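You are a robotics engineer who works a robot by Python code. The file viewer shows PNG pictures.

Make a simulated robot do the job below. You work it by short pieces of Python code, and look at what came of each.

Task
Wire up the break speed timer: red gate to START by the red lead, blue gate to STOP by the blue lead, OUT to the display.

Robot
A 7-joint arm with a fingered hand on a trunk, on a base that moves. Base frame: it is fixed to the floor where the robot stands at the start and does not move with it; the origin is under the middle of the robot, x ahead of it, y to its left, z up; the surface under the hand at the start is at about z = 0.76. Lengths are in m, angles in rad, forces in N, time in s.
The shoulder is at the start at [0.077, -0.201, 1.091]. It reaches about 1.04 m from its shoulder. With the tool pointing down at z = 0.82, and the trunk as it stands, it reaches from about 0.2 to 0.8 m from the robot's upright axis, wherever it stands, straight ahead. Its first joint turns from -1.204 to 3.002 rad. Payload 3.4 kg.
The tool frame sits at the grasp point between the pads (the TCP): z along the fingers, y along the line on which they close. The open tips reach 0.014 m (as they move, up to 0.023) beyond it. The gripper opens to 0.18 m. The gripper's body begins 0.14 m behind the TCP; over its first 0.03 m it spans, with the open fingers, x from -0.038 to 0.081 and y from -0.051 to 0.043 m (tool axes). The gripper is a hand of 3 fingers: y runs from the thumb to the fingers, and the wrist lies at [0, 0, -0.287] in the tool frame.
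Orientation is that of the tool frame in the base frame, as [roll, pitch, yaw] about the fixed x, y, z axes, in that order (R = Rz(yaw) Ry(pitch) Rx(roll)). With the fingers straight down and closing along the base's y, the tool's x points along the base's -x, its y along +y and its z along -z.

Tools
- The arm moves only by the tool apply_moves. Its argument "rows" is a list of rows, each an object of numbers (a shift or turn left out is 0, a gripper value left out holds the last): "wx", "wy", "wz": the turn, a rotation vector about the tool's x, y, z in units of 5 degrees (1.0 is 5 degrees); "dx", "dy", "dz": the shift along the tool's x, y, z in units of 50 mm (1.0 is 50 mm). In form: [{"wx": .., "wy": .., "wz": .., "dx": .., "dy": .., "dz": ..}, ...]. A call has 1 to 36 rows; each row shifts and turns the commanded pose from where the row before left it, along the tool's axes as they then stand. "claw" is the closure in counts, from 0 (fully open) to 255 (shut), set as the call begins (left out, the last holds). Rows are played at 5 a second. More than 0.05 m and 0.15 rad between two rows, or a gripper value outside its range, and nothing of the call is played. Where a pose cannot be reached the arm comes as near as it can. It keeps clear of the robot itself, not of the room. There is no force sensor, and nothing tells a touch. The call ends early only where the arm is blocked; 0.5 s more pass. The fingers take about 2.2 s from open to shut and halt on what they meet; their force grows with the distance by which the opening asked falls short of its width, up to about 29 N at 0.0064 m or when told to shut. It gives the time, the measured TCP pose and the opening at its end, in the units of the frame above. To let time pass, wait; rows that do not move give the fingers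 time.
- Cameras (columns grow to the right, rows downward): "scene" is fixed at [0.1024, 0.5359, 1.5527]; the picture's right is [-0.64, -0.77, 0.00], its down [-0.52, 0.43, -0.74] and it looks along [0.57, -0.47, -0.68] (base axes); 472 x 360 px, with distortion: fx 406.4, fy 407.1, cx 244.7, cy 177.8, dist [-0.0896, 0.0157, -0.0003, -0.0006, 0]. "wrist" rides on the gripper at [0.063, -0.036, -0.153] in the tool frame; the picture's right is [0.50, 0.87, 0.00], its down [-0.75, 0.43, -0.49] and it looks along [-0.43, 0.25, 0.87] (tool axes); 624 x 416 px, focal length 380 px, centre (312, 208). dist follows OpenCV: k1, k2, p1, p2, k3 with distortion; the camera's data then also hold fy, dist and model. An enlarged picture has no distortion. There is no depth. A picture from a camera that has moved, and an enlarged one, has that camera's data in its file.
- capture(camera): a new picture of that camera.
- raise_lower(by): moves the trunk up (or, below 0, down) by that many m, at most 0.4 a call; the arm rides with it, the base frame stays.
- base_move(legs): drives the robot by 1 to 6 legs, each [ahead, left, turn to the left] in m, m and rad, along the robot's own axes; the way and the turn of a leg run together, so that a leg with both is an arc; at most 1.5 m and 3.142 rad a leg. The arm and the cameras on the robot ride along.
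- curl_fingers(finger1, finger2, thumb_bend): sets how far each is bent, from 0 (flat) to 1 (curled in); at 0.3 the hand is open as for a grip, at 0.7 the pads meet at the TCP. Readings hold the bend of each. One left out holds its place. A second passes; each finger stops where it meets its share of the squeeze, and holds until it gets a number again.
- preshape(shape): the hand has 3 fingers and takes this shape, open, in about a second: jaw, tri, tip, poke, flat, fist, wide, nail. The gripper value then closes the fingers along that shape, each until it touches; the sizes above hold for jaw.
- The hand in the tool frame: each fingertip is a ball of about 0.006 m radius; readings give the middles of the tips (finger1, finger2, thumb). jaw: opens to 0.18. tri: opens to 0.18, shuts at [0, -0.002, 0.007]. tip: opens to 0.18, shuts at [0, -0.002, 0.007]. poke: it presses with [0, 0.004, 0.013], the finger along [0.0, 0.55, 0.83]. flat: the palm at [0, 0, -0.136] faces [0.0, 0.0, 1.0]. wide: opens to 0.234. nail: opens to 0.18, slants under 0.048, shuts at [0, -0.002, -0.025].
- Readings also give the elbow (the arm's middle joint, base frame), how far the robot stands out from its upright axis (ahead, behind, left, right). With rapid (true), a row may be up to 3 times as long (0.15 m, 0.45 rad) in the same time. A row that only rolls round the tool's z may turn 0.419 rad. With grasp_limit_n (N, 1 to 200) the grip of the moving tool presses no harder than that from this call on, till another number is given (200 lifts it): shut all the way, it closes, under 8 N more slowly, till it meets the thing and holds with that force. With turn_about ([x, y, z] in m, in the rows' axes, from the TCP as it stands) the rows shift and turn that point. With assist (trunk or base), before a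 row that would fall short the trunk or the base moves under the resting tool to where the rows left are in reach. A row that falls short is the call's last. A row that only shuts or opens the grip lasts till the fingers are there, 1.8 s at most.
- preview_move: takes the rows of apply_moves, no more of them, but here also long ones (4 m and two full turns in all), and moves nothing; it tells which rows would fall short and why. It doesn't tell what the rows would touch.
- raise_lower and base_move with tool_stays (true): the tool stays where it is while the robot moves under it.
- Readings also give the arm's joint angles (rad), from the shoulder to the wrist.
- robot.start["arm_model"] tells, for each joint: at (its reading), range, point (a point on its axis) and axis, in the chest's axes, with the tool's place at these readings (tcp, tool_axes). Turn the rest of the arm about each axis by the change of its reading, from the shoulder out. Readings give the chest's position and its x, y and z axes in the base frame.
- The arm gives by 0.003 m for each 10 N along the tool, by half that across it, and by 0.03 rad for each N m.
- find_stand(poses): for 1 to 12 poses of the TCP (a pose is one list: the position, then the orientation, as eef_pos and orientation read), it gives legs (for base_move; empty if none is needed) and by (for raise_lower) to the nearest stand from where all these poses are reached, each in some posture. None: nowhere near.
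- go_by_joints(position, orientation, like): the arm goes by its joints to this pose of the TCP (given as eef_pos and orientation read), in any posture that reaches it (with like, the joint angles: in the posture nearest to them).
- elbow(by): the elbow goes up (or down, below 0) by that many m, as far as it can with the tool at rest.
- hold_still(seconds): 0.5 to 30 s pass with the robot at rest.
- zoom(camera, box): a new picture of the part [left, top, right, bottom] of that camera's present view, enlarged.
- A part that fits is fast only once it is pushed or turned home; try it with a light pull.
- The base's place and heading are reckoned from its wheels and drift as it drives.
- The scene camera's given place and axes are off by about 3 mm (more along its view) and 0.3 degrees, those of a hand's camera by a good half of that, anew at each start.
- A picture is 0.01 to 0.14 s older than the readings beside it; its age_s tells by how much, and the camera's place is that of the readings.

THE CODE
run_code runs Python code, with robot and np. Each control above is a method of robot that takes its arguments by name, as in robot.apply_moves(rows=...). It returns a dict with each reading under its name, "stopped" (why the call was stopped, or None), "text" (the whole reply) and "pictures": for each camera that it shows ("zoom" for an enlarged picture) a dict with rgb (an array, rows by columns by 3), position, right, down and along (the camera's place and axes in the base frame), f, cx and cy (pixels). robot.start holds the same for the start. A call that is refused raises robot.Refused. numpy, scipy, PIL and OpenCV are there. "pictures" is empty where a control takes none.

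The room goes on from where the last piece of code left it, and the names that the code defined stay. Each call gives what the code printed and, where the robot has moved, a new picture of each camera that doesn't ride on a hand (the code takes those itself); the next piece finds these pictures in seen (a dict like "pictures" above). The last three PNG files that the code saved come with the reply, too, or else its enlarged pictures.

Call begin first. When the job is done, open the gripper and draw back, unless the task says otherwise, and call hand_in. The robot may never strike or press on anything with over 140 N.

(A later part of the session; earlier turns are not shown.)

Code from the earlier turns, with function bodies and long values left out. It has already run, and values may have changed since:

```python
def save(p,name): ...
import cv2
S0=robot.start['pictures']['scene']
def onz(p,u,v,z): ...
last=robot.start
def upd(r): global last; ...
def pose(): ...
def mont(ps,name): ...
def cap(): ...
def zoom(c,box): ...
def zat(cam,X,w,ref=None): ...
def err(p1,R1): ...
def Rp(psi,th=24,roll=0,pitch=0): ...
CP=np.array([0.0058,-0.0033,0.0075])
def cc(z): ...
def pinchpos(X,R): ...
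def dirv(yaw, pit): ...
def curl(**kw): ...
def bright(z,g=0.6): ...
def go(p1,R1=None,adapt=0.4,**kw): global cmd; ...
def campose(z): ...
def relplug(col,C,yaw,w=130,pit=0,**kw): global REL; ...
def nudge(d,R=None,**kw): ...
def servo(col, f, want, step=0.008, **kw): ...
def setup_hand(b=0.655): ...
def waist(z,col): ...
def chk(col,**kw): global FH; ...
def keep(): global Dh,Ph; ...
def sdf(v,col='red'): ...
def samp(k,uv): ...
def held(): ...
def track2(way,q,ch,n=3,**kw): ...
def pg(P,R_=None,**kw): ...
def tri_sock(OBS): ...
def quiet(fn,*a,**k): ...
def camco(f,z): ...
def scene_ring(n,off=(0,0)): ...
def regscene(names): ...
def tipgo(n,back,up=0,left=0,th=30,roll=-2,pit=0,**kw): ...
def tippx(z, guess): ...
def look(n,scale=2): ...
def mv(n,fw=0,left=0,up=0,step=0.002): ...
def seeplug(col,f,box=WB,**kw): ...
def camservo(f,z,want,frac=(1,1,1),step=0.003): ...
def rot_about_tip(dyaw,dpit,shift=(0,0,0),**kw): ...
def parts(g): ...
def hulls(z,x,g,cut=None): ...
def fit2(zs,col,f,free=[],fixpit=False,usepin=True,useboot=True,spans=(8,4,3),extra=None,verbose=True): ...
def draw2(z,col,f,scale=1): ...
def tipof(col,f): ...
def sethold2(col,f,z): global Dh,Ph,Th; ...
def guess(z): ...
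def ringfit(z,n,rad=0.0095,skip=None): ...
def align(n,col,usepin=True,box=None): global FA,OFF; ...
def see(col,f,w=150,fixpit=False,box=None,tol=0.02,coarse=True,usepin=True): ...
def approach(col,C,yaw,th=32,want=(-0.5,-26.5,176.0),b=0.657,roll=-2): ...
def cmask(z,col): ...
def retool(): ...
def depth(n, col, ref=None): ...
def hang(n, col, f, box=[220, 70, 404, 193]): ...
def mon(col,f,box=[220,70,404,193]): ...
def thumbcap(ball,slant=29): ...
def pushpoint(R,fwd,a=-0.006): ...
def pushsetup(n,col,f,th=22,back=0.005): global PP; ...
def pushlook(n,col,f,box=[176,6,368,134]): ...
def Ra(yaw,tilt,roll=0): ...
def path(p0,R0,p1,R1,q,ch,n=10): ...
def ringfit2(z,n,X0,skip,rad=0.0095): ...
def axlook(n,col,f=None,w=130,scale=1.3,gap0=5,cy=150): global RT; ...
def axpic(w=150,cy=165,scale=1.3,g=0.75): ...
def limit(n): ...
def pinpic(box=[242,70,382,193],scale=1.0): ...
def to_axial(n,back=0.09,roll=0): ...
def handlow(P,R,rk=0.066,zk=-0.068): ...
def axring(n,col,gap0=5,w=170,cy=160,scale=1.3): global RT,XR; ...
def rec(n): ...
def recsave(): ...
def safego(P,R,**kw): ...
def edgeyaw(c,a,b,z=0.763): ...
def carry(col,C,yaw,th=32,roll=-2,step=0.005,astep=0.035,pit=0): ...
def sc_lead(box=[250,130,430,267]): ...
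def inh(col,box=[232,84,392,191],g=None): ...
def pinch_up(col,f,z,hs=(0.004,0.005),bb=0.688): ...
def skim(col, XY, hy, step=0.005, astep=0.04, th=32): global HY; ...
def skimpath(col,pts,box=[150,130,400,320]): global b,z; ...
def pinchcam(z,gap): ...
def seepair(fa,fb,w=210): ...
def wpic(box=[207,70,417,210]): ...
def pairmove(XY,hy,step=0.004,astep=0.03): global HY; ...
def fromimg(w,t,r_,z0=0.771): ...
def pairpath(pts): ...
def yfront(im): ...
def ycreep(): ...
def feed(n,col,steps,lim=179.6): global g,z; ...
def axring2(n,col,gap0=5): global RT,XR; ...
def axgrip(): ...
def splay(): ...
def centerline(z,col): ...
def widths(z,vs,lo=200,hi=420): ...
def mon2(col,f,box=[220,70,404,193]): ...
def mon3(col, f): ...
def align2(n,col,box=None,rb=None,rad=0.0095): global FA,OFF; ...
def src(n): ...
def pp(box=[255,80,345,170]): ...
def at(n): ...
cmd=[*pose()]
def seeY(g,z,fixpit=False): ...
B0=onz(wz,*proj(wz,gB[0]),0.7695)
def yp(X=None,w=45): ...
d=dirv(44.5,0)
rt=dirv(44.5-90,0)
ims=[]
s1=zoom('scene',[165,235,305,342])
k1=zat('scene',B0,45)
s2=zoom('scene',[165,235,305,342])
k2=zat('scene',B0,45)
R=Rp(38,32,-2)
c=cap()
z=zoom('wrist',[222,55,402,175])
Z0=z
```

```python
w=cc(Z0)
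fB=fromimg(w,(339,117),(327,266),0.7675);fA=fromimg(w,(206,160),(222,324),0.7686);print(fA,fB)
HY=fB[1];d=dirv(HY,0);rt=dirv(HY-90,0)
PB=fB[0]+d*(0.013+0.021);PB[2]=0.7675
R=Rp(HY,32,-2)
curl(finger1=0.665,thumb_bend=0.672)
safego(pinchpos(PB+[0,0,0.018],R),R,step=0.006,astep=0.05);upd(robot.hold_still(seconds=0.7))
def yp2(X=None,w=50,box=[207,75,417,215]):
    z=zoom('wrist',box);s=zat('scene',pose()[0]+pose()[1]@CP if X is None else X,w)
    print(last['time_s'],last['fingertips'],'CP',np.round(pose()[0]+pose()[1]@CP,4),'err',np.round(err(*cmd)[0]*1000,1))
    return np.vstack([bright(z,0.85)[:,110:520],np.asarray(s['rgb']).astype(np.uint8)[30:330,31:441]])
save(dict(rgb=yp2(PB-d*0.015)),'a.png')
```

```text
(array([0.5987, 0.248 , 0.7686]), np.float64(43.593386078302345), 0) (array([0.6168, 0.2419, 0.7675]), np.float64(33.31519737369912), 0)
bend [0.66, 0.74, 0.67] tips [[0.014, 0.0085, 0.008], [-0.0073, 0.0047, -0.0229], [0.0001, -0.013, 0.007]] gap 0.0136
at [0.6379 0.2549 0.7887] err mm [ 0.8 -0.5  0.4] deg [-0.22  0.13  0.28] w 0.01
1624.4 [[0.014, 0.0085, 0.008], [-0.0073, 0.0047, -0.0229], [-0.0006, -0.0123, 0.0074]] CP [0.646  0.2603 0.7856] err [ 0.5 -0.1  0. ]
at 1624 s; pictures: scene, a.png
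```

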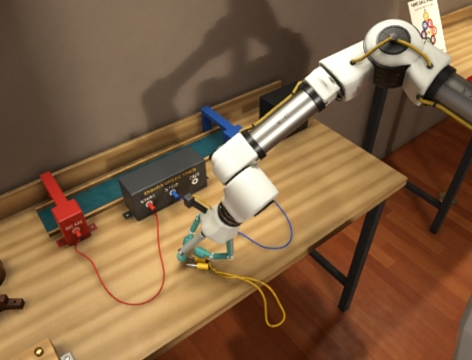

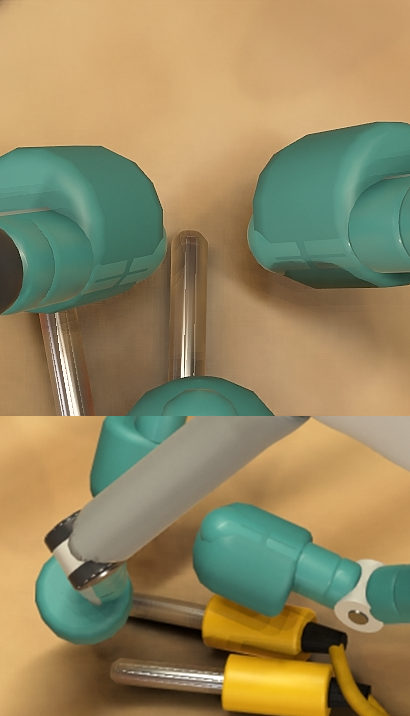

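```python
P=cmd[0]+cmd[1]@CP-d*0.011-rt*0.0015
R=Rp(HY,15,-1.5)
safego(pinchpos(P,R),R,step=0.005,astep=0.05);upd(robot.hold_still(seconds=0.5));ims=[yp2(PB-d*0.015)]
nudge([0,0,-0.008],step=0.003);upd(robot.hold_still(seconds=0.5));ims.append(yp2(PB-d*0.015))
mont(ims,'a.png')
```

```text
at [0.6285 0.2511 0.7891] err mm [ 0.1 -0.  -2.1] deg [ 0.09 -0.09  0.08] w 0.01
1626.7 [[0.014, 0.0085, 0.008], [-0.0073, 0.0047, -0.0229], [-0.0006, -0.0123, 0.0074]] CP [0.6357 0.2556 0.7836] err [ 0.2 -0.  -1.2]
1628.1 [[0.014, 0.0085, 0.008], [-0.0073, 0.0047, -0.0229], [-0.0006, -0.0123, 0.0074]] CP [0.6371 0.2553 0.7773] err [ 1.6 -0.3  0.5]
at 1628 s; pictures: scene, a.png
```

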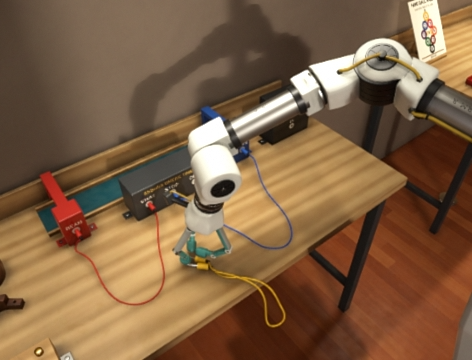

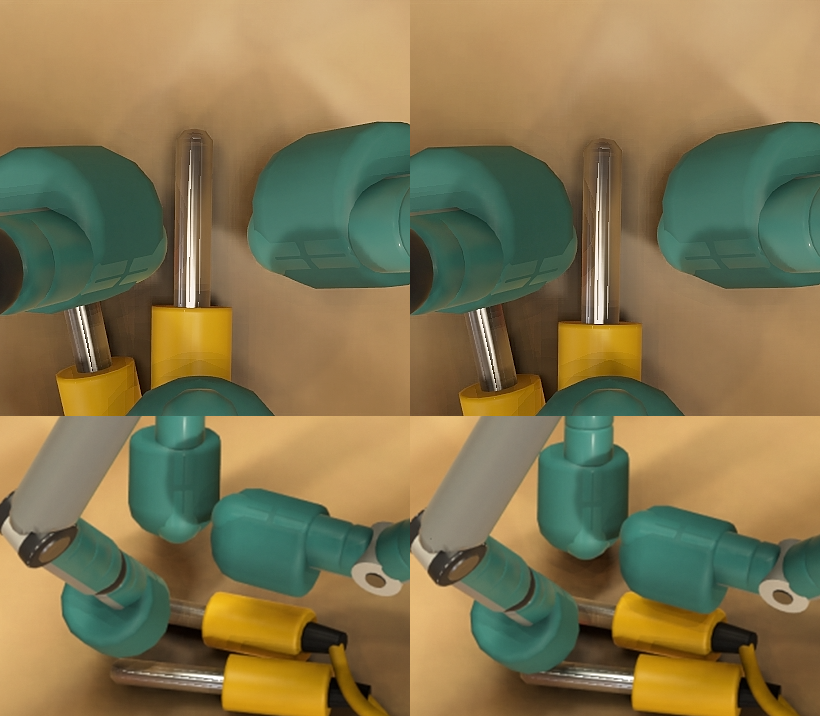

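```python
curl(finger1=0.645);ims=[]
for v in (d*0.002+[0,0,-0.003],-rt*0.003+[0,0,-0.002],-rt*0.003+[0,0,-0.002]):
    nudge(v,step=0.002);upd(robot.hold_still(seconds=0.5));ims.append(yp2(PB-d*0.015))
mont(ims,'a.png')
```

```text
bend [0.64, 0.74, 0.68] tips [[0.0166, 0.0098, 0.0083], [-0.0073, 0.0047, -0.0229], [-0.0006, -0.0123, 0.0074]] gap 0.016
1630.4 [[0.0166, 0.0098, 0.0083], [-0.0073, 0.0047, -0.0229], [-0.0006, -0.0123, 0.0074]] CP [0.6389 0.2574 0.7728] err [ 1.7  0.7 -1. ]
1631.7 [[0.0166, 0.0098, 0.0083], [-0.0073, 0.0047, -0.0229], [-0.0006, -0.0123, 0.0074]] CP [0.6368 0.2593 0.7722] err [1.2 0.1 0.4]
1633.5 [[0.0166, 0.0098, 0.0083], [-0.0073, 0.0047, -0.0229], [-0.0006, -0.0123, 0.0074]] CP [0.6348 0.2618 0.7688] err [ 0.9  0.1 -1. ]
at 1634 s; pictures: scene, a.png
```

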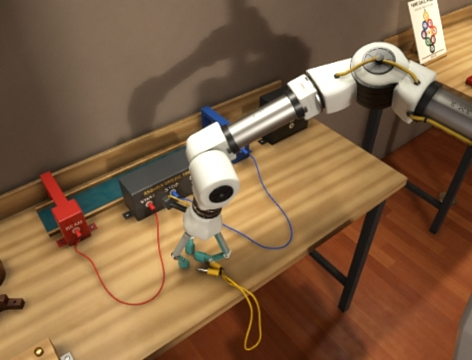

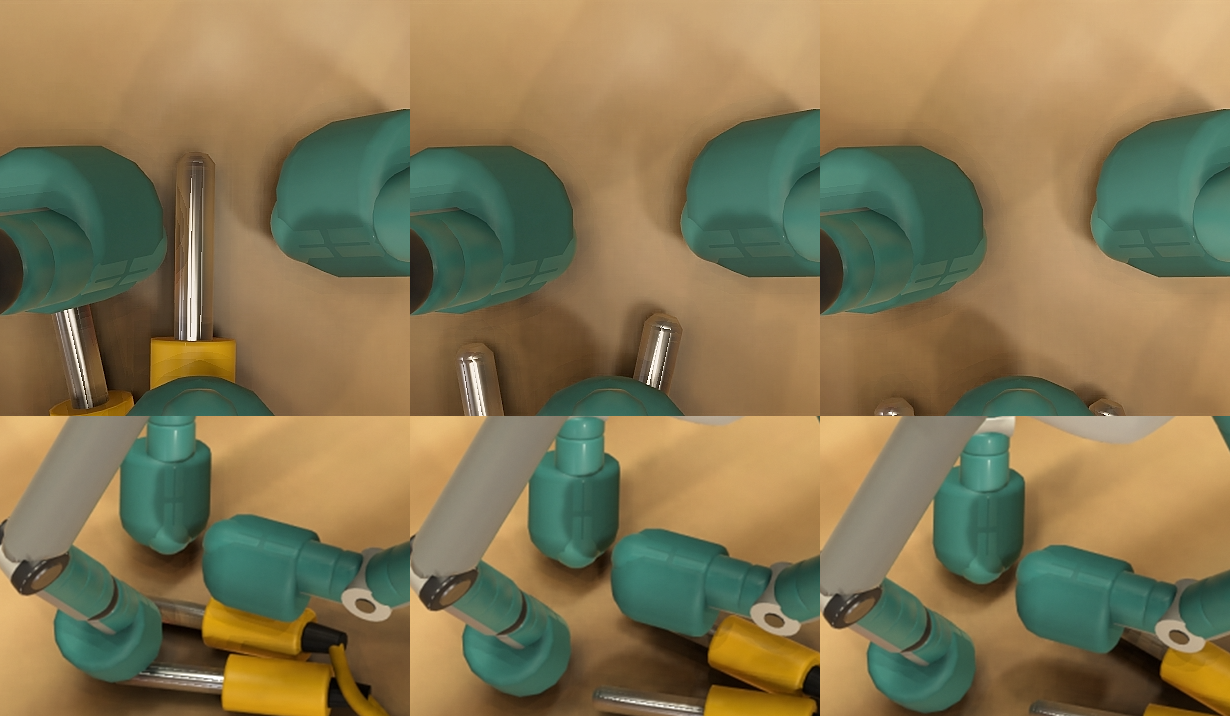

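```python
s1=zoom('scene',[185,245,255,298]);c=cap();s2=zoom('scene',[185,245,255,298]);mont([s1,s2],'a.png');save(c,'b.png')
print(np.abs(np.asarray(s1['rgb']).astype(float)-np.asarray(s2['rgb'])).mean())
```

```text
0.8739357324850844
at 1634 s; pictures: a.png, b.png
```

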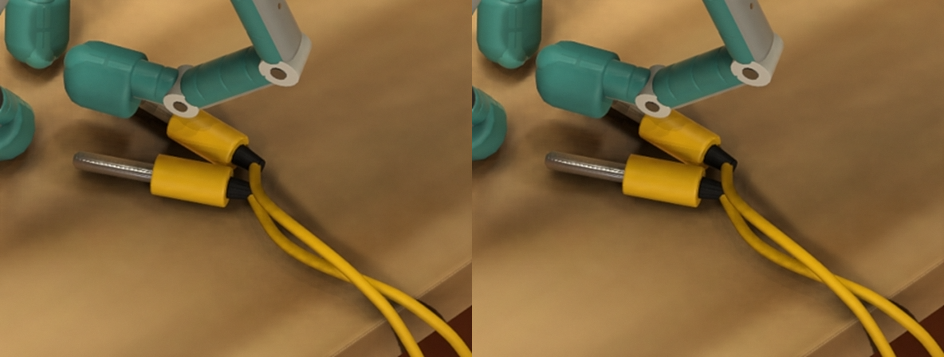

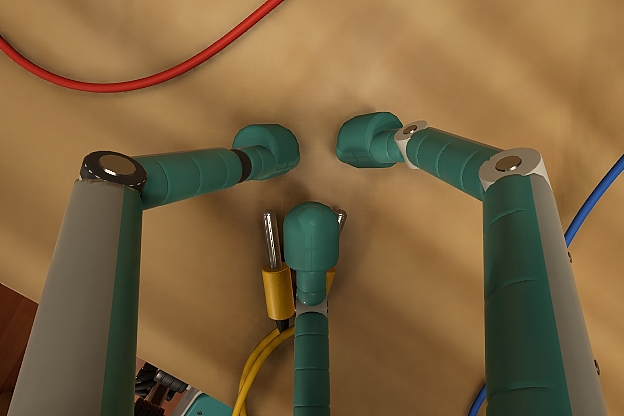

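```python
wc=cc(c);TB=onz(wc,343,211,0.765);print(TB)
nudge([0,0,0.018],step=0.006)
HY=19;d=dirv(HY,0);rt=dirv(HY-90,0);R=Rp(HY,6,-1);CPp=np.array([0.004,-0.002,0.007])
curl(finger1=0.665,thumb_bend=0.668)
P=TB-d*0.013;P[2]=0.785
safego(P-R@CPp,R,step=0.008,astep=0.06);upd(robot.hold_still(seconds=0.5))
z=zoom('wrist',[207,85,417,225]);mont([z,zat('scene',TB-d*0.02,55)],'a.png');Z0=z
```

```text
[0.6205 0.2303 0.765 ]
bend [0.66, 0.74, 0.67] tips [[0.0127, 0.0079, 0.0084], [-0.0073, 0.0047, -0.0229], [-0.0001, -0.0148, 0.0076]] gap 0.0141
at [0.6033 0.2246 0.792 ] err mm [ 0.1 -0.1  0.5] deg [ 0.14 -0.24 -0.04] w 0.0117
at 1638 s; pictures: scene, a.png
```

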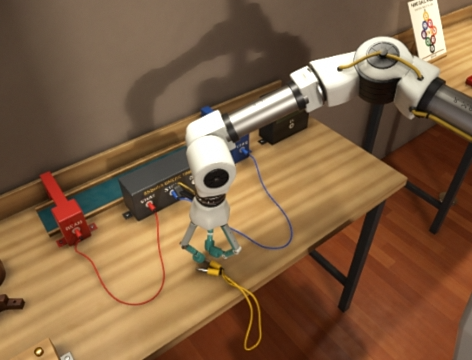

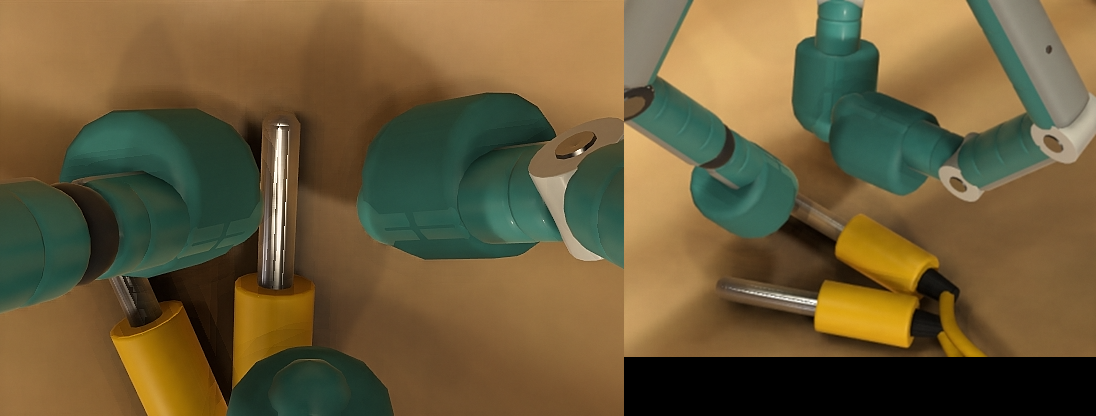

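```python
ims=[]
for v in (-rt*0.0045-d*0.003+[0,0,-0.006],[0,0,-0.005]):
    nudge(v,step=0.004);upd(robot.hold_still(seconds=0.5));ims.append(yp2(TB-d*0.02))
mont(ims,'a.png');print(pose()[0]+pose()[1]@CPp)
```

```text
1639.4 [[0.0127, 0.0079, 0.0084], [-0.0073, 0.0047, -0.0229], [-0.0001, -0.0148, 0.0076]] CP [0.6066 0.2299 0.778 ] err [ 0.5 -0.3 -1. ]
1640.7 [[0.0127, 0.0079, 0.0084], [-0.0073, 0.0047, -0.0229], [-0.0001, -0.0148, 0.0076]] CP [0.6071 0.2305 0.7728] err [ 1.   0.3 -1.2]
[0.605  0.2296 0.773 ]
at 1641 s; pictures: scene, a.png
```

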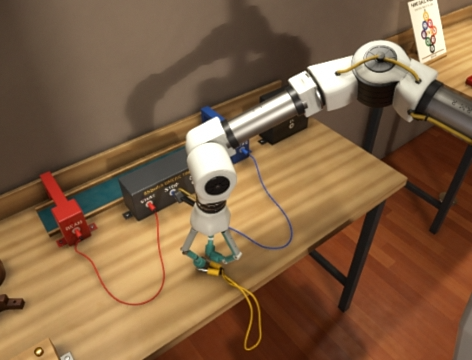

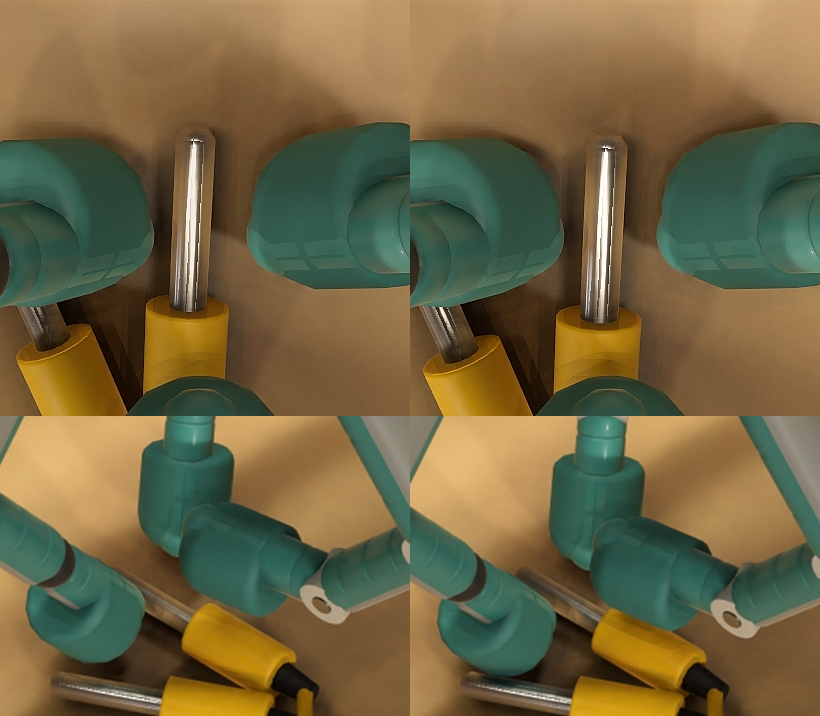

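```python
limit(8)
nudge(d*0.001+[0,0,-0.004],step=0.002);upd(robot.hold_still(seconds=0.5));ims=[yp2(TB-d*0.02)]
nudge([0,0,-0.0022],step=0.002);ims.append(yp2(TB-d*0.02))
curl(finger1=0.705,thumb_bend=0.705);upd(robot.hold_still(seconds=0.5));ims.append(yp2(TB-d*0.02))
mont(ims,'a.png');print(pose()[0]+pose()[1]@CPp)
```

```text
1642.5 [[0.0127, 0.0079, 0.0084], [-0.0073, 0.0047, -0.0229], [-0.0001, -0.0148, 0.0076]] CP [0.6078 0.2301 0.7695] err [ 0.8 -0.4 -0.5]
1643.4 [[0.0127, 0.0079, 0.0084], [-0.0073, 0.0047, -0.0229], [-0.0001, -0.0155, 0.0071]] CP [0.6067 0.23   0.7677] err [-0.3 -0.6 -0.1]
bend [0.66, 0.74, 0.71] tips [[0.0125, 0.0075, 0.009], [-0.0073, 0.0047, -0.0229], [0.0002, -0.0044, 0.0074]] gap 0.0052
1645.4 [[0.0125, 0.0075, 0.009], [-0.0073, 0.0047, -0.0229], [0.0004, -0.0074, 0.0085]] CP [0.6091 0.2296 0.7683] err [ 2.1 -0.9  0.5]
[0.6071 0.2287 0.7686]
at 1646 s; pictures: scene, a.png
```

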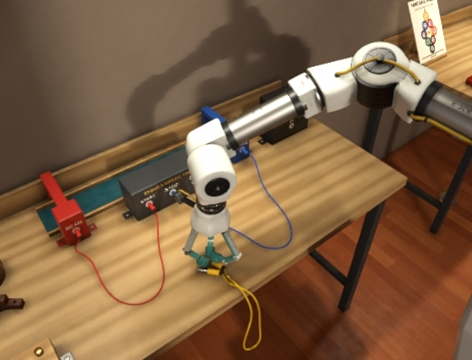

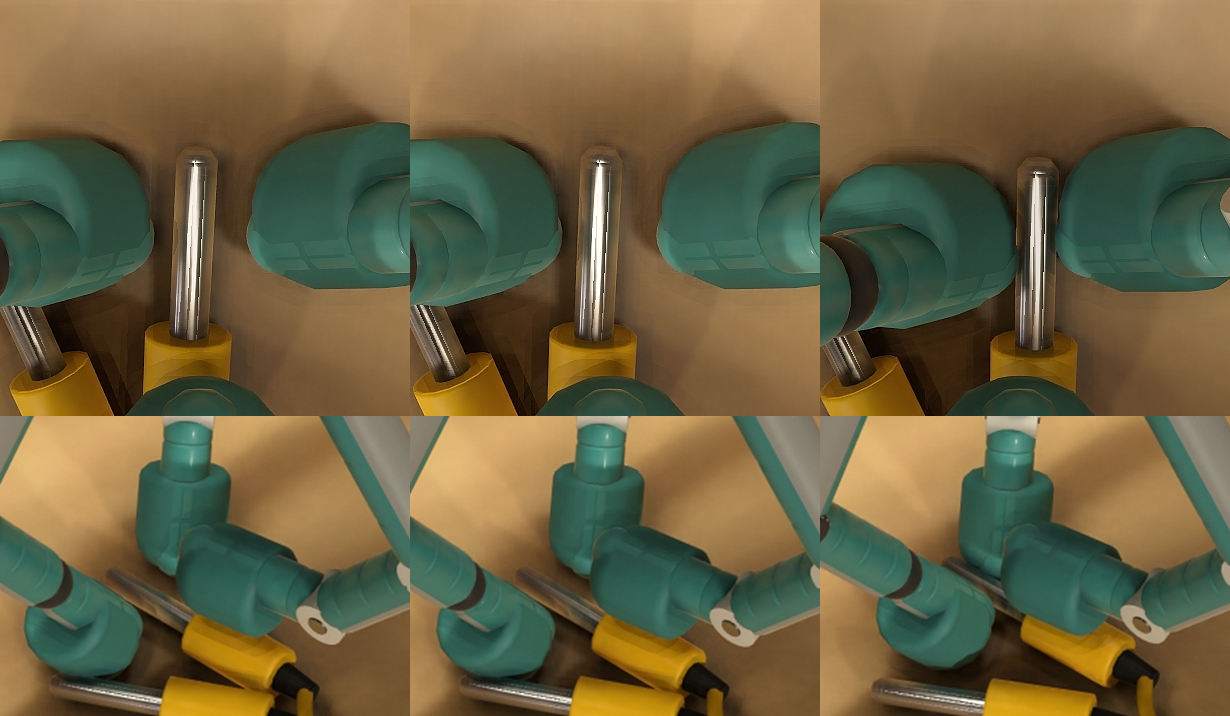

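```python
ims=[]
nudge([0,0,0.0012],step=0.002);upd(robot.hold_still(seconds=0.6));ims.append(yp2(TB-d*0.02));print(last['bend'])
nudge(d*0.003+[0,0,0.0005],step=0.002);upd(robot.hold_still(seconds=0.5));ims.append(yp2(TB-d*0.02));print(last['bend'])
mont(ims,'a.png')
```

```text
1647.4 [[0.011, 0.0058, 0.0091], [-0.0073, 0.0047, -0.0229], [0.0, -0.0065, 0.0073]] CP [0.607  0.2286 0.7703] err [-0.  -1.9  1.3]
[0.67, 0.74, 0.7]
1649.3 [[0.0087, 0.0055, 0.0093], [-0.0073, 0.0047, -0.0229], [0.0005, -0.0068, 0.0068]] CP [0.6099 0.2321 0.7705] err [0.1 0.6 1. ]
[0.67, 0.74, 0.7]
at 1650 s; pictures: scene, a.png
```

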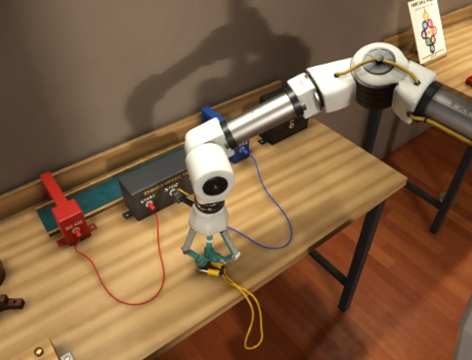

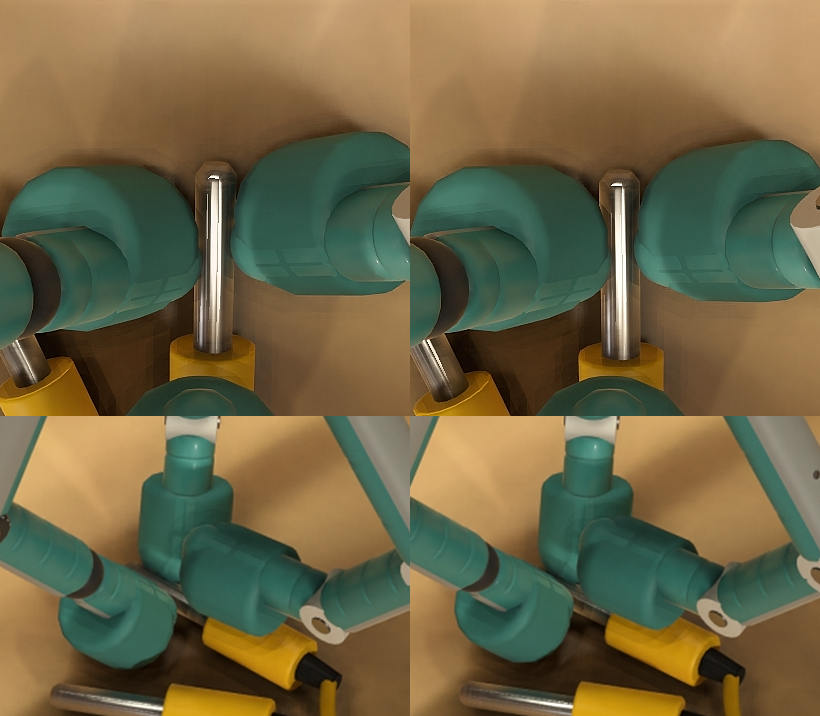

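```python
ims=[]
def pintip(box=[207,75,417,215]):
    z=zoom('wrist',box);a=np.asarray(z['rgb']).astype(float);m=a[100:380,295:340].min(axis=2)>215;ys=np.nonzero(m.any(axis=1))[0];return ys.min()+100 if len(ys) else None
print(pintip())
for s in (0.005,0.008):
    nudge(dirv(12,0)*s,step=0.003);upd(robot.hold_still(seconds=0.5));ims.append(yp2(TB-d*0.025,65));print(last['bend'],pintip())
mont(ims,'a.png')
```

```text
189
1652.8 [[0.0064, 0.006, 0.0097], [-0.0073, 0.0047, -0.0229], [-0.0003, -0.0057, 0.0073]] CP [0.6145 0.2333 0.7699] err [-0.2  0.8  0.4]
[0.68, 0.74, 0.7] 291
1654.9 [[0.0069, 0.0061, 0.0095], [-0.0073, 0.0047, -0.0229], [0.0004, -0.0057, 0.0081]] CP [0.6222 0.2341 0.7706] err [-0.4 -0.2  1.1]
[0.68, 0.74, 0.7] 282
at 1655 s; pictures: scene, a.png
```

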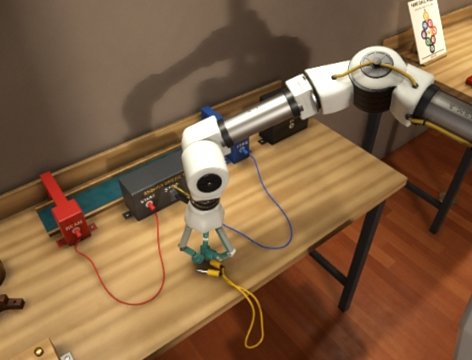

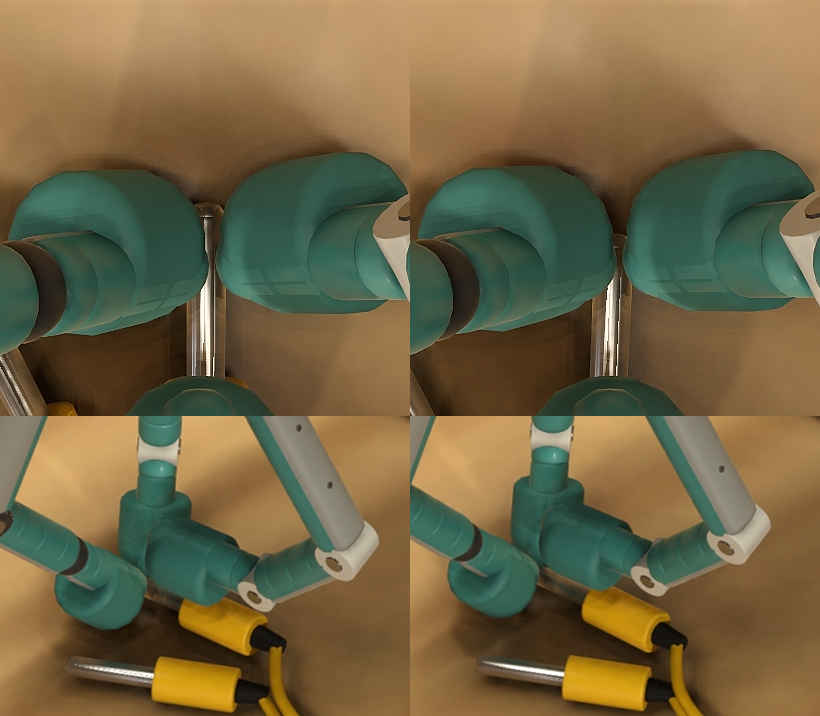

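```python
nudge([0,0,0.003],step=0.001);nudge([0,0,0.017],step=0.005)
curl(finger1=0.62,thumb_bend=0.62)
R=Rp(HY,25,-2);P=np.array([0.585,0.226,0.805])
safego(pinchpos(P,R),R,step=0.008,astep=0.06);upd(robot.hold_still(seconds=0.5))
z=zoom('wrist',[207,55,417,195]);Z0=z;mont([z,zoom('scene',[185,245,255,298])],'a.png')
```

```text
bend [0.63, 0.74, 0.63] tips [[0.0191, 0.0108, 0.0066], [-0.0073, 0.0047, -0.0229], [0.0004, -0.0222, 0.0066]] gap 0.0259
at [0.5779 0.2236 0.8084] err mm [ 1.7  0.4 -0.6] deg [-0.    0.13 -0.32] w 0.027
at 1661 s; pictures: scene, a.png
```

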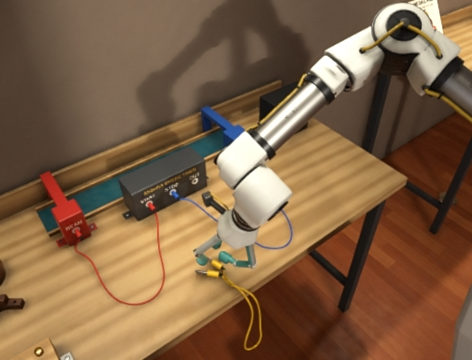

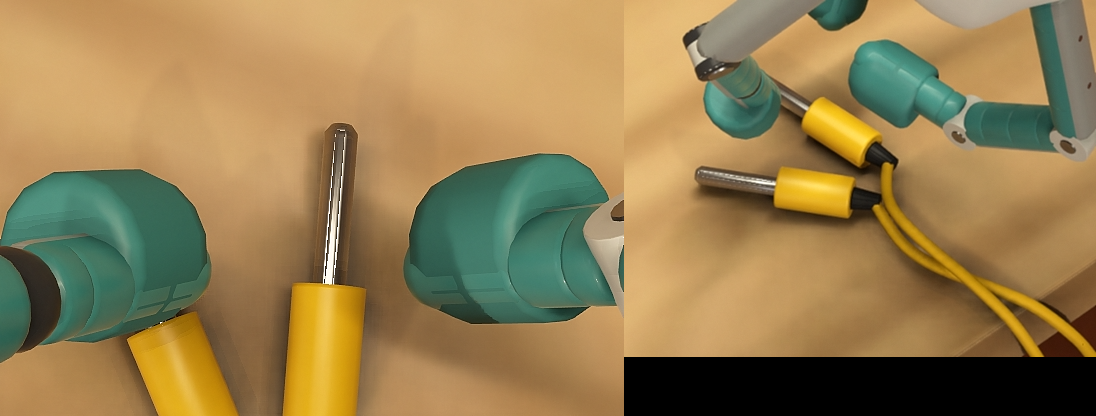

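```python
w=cc(Z0);fB=fromimg(w,(341,123),(328,288),0.7686);print(fB)
HY=fB[1]-9;d=dirv(fB[1],0);rt=dirv(fB[1]-90,0)
R=Rp(HY,11,-3);P=fB[0]+d*0.007
curl(finger1=0.645,thumb_bend=0.66)
safego(pinchpos(P+[0,0,0.018],R),R,step=0.006,astep=0.06);upd(robot.hold_still(seconds=0.5))
z=zoom('wrist',[207,75,417,215]);g=seeY(fB,z);save(dict(rgb=draw2(z,'yellow',g)),'b.png')
save(dict(rgb=yp2(fB[0])),'a.png')
```

```text
(array([0.5806, 0.2187, 0.7686]), np.float64(13.986195920655959), 0)
bend [0.64, 0.74, 0.66] tips [[0.0186, 0.0106, 0.0075], [-0.0073, 0.0047, -0.0229], [0.0002, -0.0163, 0.0066]] gap 0.0206
at [0.5791 0.2195 0.7921] err mm [-0.3 -0.5 -0.6] deg [-0.18 -0.08  0.  ] w 0.0162
1664.1 [0.582  0.2191 0.7712] yaw 14.1 pit 4.8 cam [ -1.5 -22.2 192.4]
1664.1 [[0.0186, 0.0106, 0.0075], [-0.0073, 0.0047, -0.0229], [-0.0003, -0.0156, 0.0084]] CP [0.5872 0.2195 0.7861] err [-0.1 -0.6 -0.2]
at 1664 s; pictures: scene, b.png, a.png
```

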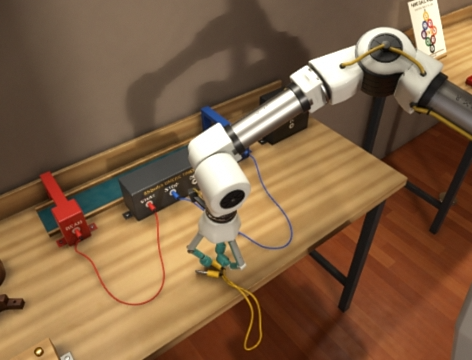

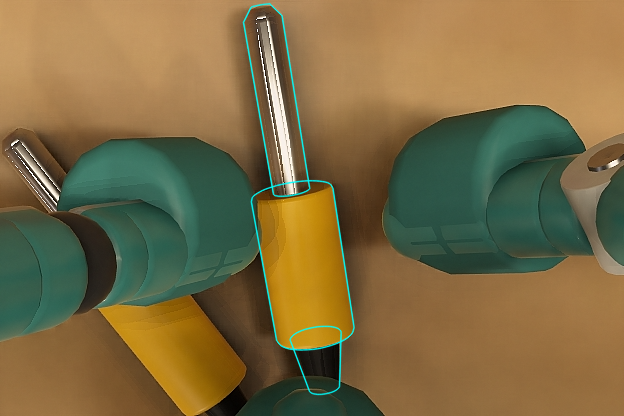

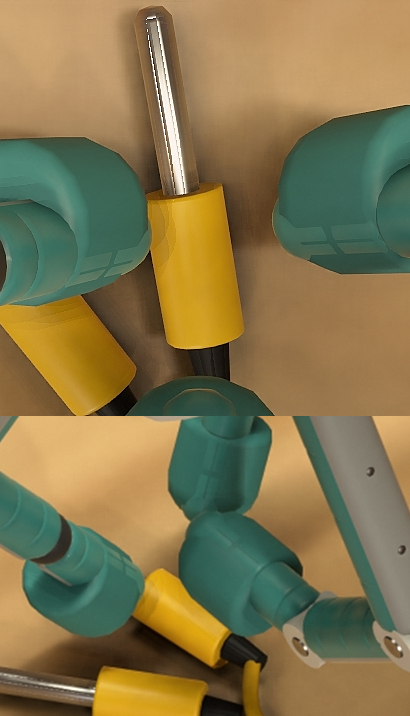

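```python
dh=dirv(HY,0);rh=dirv(HY-90,0);ims=[]
for v in (-rh*0.0033+[0,0,-0.006],[0,0,-0.005]):
    nudge(v,step=0.004);upd(robot.hold_still(seconds=0.5));ims.append(yp2(fB[0],box=[197,75,407,215]))
mont(ims,'a.png')
```

```text
1665.4 [[0.0186, 0.0106, 0.0075], [-0.0073, 0.0047, -0.0229], [-0.0003, -0.0156, 0.0084]] CP [0.5867 0.2236 0.7788] err [-0.3  0.2 -1.5]
1666.8 [[0.0186, 0.0106, 0.0075], [-0.0073, 0.0047, -0.0229], [-0.0003, -0.0156, 0.0084]] CP [0.5864 0.2242 0.7744] err [-0.6  0.8 -0.9]
at 1667 s; pictures: scene, a.png
```

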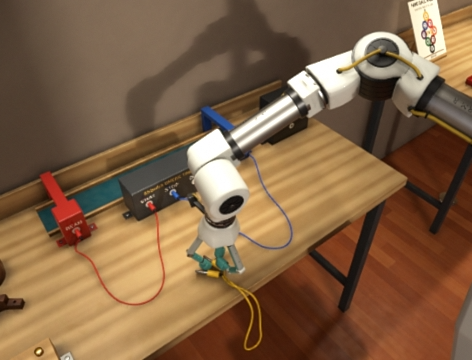

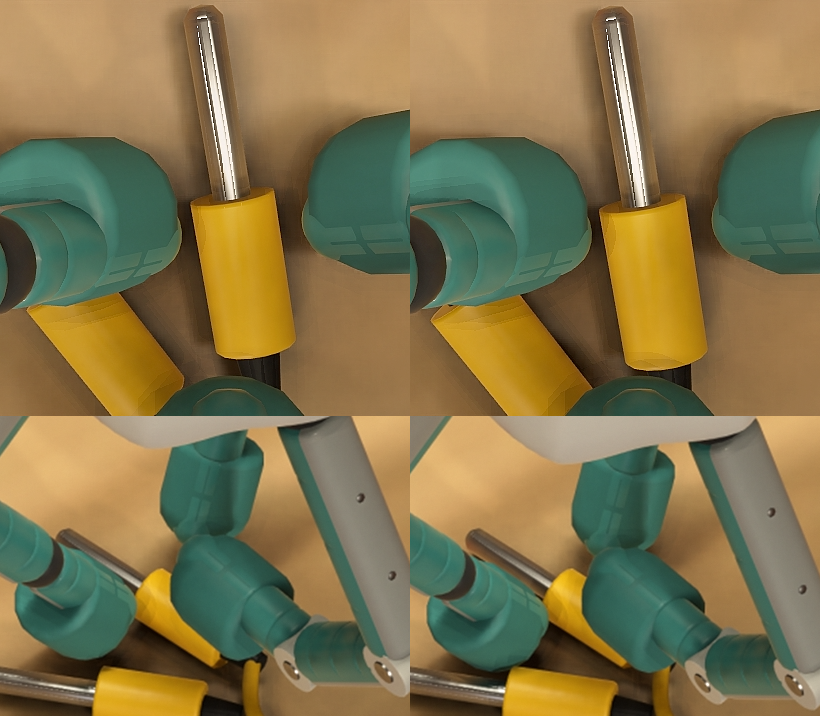

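```python
ims=[]
nudge(rh*0.0006-dh*0.0015+[0,0,-0.003],step=0.002);ims.append(yp2(fB[0],box=[197,75,407,215]))
nudge([0,0,-0.0031],step=0.002);ims.append(yp2(fB[0],box=[197,75,407,215]))
curl(finger1=0.69,thumb_bend=0.69);upd(robot.hold_still(seconds=0.6));ims.append(yp2(fB[0],box=[197,75,407,215]))
mont(ims,'a.png')
z=zoom('wrist',[207,75,417,215]);g=seeY(g,z);save(dict(rgb=draw2(z,'yellow',g)),'b.png')
```

```text
1667.5 [[0.0186, 0.0106, 0.0075], [-0.0073, 0.0047, -0.0229], [-0.0003, -0.0156, 0.0084]] CP [0.5833 0.2229 0.7715] err [-2.2  0.2 -0.8]
1668.4 [[0.0186, 0.0106, 0.0075], [-0.0073, 0.0047, -0.0229], [-0.0003, -0.0156, 0.0084]] CP [0.5855 0.2227 0.7682] err [-0.  0. -1.]
bend [0.65, 0.74, 0.69] tips [[0.0141, 0.0086, 0.0095], [-0.0073, 0.0047, -0.0229], [-0.0001, -0.0076, 0.0073]] gap 0.0097
1670.3 [[0.0151, 0.0086, 0.0093], [-0.0073, 0.0047, -0.0229], [-0.0002, -0.0094, 0.0064]] CP [0.5854 0.2225 0.7684] err [-0.1 -0.2 -0.9]
1670.3 [0.5824 0.2191 0.7793] yaw 13.1 pit -16.7 cam [  1.  -15.6 167.8]
at 1670 s; pictures: scene, a.png, b.png
```

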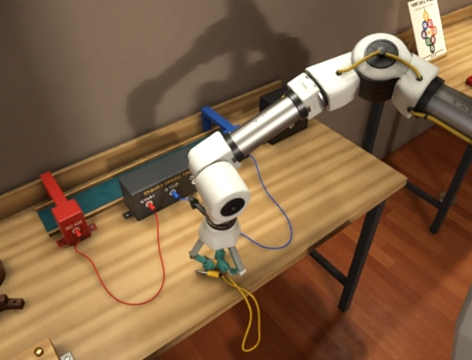

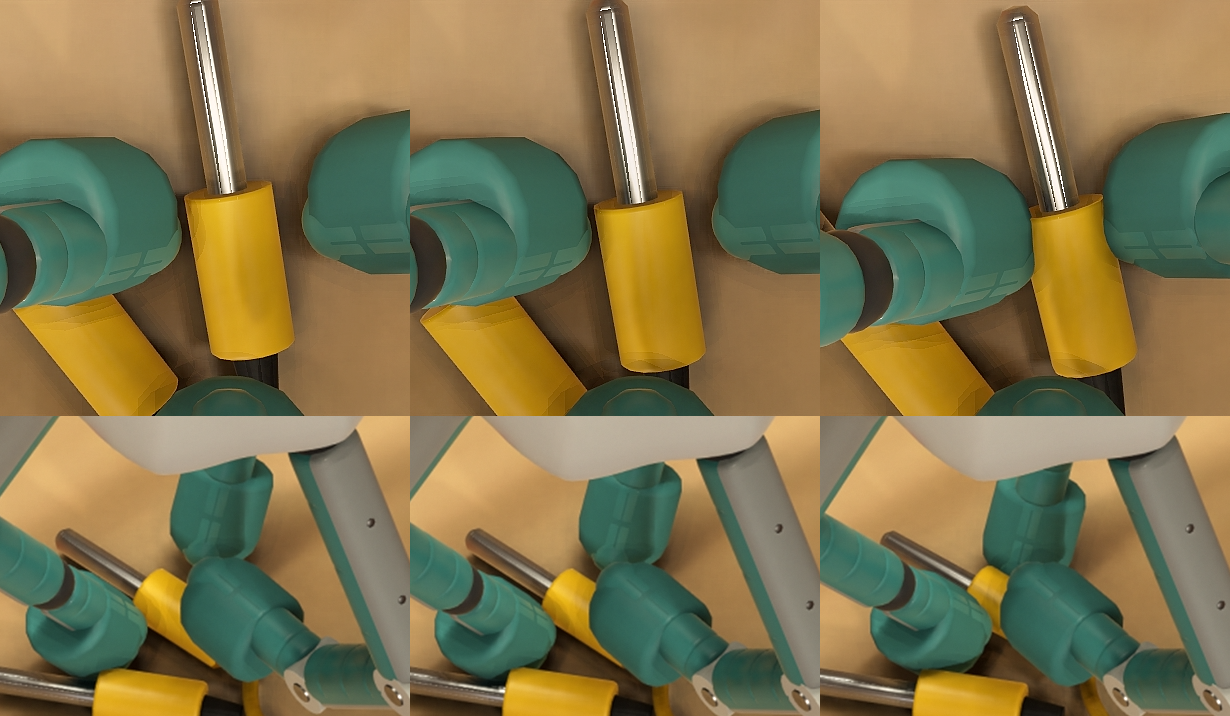

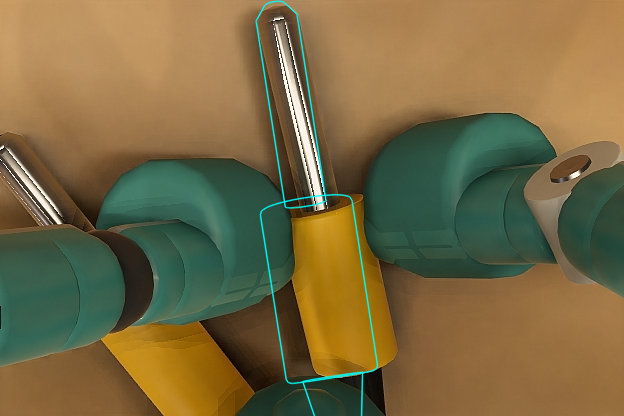

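```python
ims=[]
for v in ([0,0,0.001],dirv(12,0)*0.005,dirv(12,0)*0.008):
    nudge(v,step=0.002);upd(robot.hold_still(seconds=0.6));ims.append(yp2(fB[0],65,box=[207,70,417,210]));print(last['bend'])
mont(ims,'a.png')
```

```text
1671.4 [[0.0137, 0.0069, 0.009], [-0.0073, 0.0047, -0.0229], [-0.0002, -0.0094, 0.0064]] CP [0.5852 0.2215 0.7701] err [-0.3 -1.2 -0.1]
[0.65, 0.74, 0.68]
1673.0 [[0.0137, 0.0069, 0.009], [-0.0073, 0.0047, -0.0229], [-0.0002, -0.0094, 0.0064]] CP [0.5905 0.2242 0.769 ] err [ 0.1  0.5 -1.2]
[0.65, 0.74, 0.68]
1674.8 [[0.0137, 0.0069, 0.009], [-0.0073, 0.0047, -0.0229], [-0.0002, -0.0094, 0.0064]] CP [0.5985 0.2262 0.7704] err [0.2 0.8 0.2]
[0.65, 0.74, 0.68]
at 1675 s; pictures: scene, a.png
```

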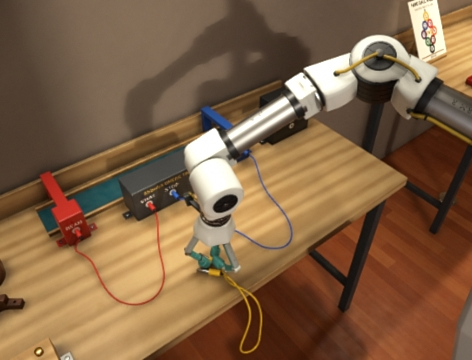

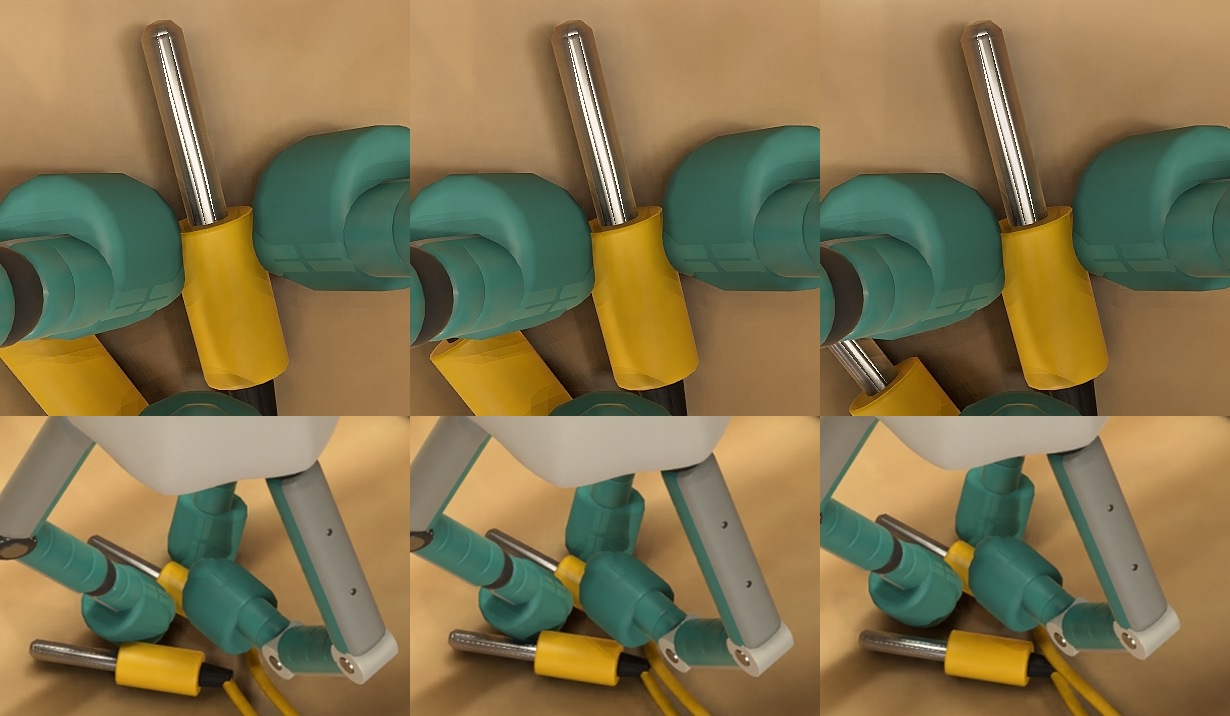

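```python
def ymask(z):
    a=np.asarray(z['rgb']).astype(float);return ((a[...,0]>90)&(a[...,2]<0.22*a[...,0])&(a[...,1]>0.55*a[...,0]))
def ystat(box=[207,70,417,210]):
    z=zoom('wrist',box);m=ymask(z).astype(np.uint8);m=cv2.morphologyEx(m,cv2.MORPH_OPEN,np.ones((7,7),np.uint8))
    nl,lab,st,ce=cv2.connectedComponentsWithStats(m);k=[i for i in range(1,nl) if st[i,4]>1500]
    if not k: return z,None
    i=min(k,key=lambda i:np.hypot(ce[i][0]-330,ce[i][1]-290));return z,np.r_[ce[i],st[i,1],st[i,4]]
def ymove(v,R=None,step=0.004,astep=0.03,sbox=[170,215,310,360],tol=10):
    global YS
    R=cmd[1] if R is None else R
    P=cmd[0]+cmd[1]@CP+np.array(v);go(P-R@CP,R,step=step,astep=astep,adapt=0,quiet=True);upd(robot.hold_still(seconds=0.5))
    z,s=ystat();sc_=zoom('scene',sbox);ok=s is not None and abs(s[1]-YS[1])<tol and abs(s[3]/YS[3]-1)<0.12
    print(last['time_s'],'CP',np.round(pose()[0]+pose()[1]@CP,4),'plug px',None if s is None else np.round(s,0),last['fingertips'][0],last['fingertips'][2],ok)
    a=np.asarray(sc_['rgb']).astype(np.uint8);a=cv2.resize(a,(410,int(410*a.shape[0]/a.shape[1])))
    return ok,np.vstack([bright(z,0.85)[:,110:520],a])
z,YS=ystat();print(YS);ims=[]
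for v in (dirv(8,0)*0.015,dirv(4,0)*0.02,dirv(0,0)*0.025):
    ok,im=ymove(v);ims.append(im)
    if not ok: break
mont(ims,'a.png')
```

```text
[  341.5521   305.4166   207.     13096.    ]
1676.6 CP [0.6139 0.227  0.7699] plug px [  342.   307.   217. 12903.] [0.0137, 0.0069, 0.009] [-0.0002, -0.0094, 0.0064] True
1678.4 CP [0.6316 0.2298 0.7698] plug px [  342.   307.   217. 12862.] [0.0137, 0.0069, 0.009] [-0.0002, -0.0094, 0.0064] True
1681.0 CP [0.6582 0.2291 0.7698] plug px [  341.   307.   217. 12907.] [0.0137, 0.0069, 0.009] [-0.0002, -0.0094, 0.0064] True
at 1681 s; pictures: scene, a.png
```

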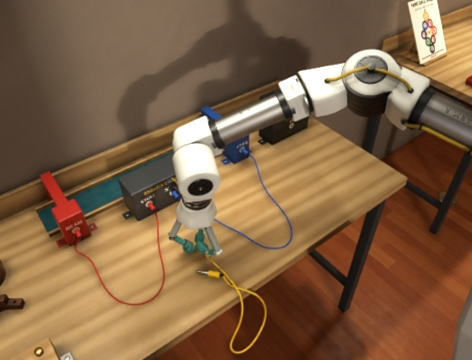

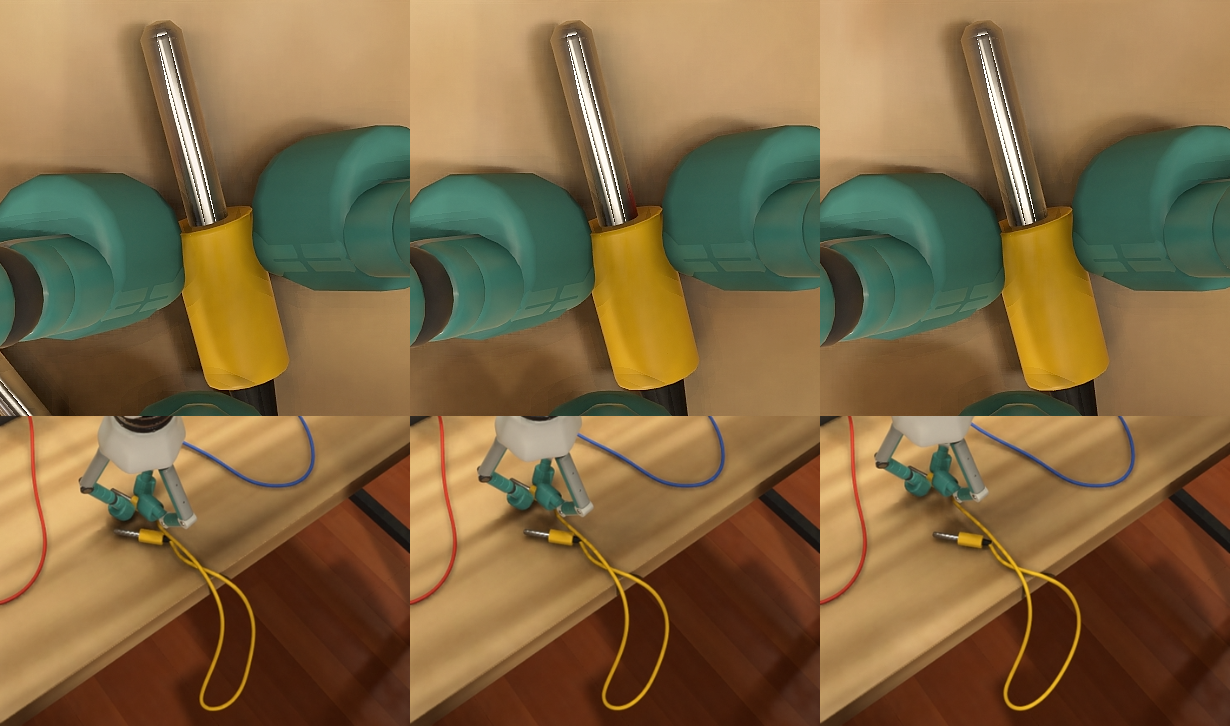

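```python
ims=[]
for v,hy,th in (([0.015,-0.002,0],-2,11),([0.015,-0.003,0],-11,14),([0.004,0,0],-11,21),([0.003,0,0],-11,28)):
    ok,im=ymove(v,Rp(hy,th,-3),step=0.003,astep=0.025,tol=12);ims.append(im);HY=hy
    if not ok: break
mont(ims,'a.png')
```

```text
1683.2 CP [0.6738 0.2264 0.7687] plug px [  342.   308.   217. 12488.] [0.0137, 0.0069, 0.009] [-0.0002, -0.0094, 0.0064] True
1685.6 CP [0.6878 0.2247 0.7705] plug px [  345.   309.   212. 12547.] [0.0137, 0.0069, 0.009] [-0.0002, -0.0094, 0.0064] True
1687.5 CP [0.6914 0.2253 0.7703] plug px [  346.   310.   209. 11770.] [0.0137, 0.0069, 0.009] [-0.0002, -0.0094, 0.0064] True
1689.6 CP [0.6947 0.225  0.7699] plug px [ 324.  319.  225. 5316.] [0.0137, 0.0069, 0.009] [-0.0002, -0.0094, 0.0064] False
at 1690 s; pictures: scene, a.png
```

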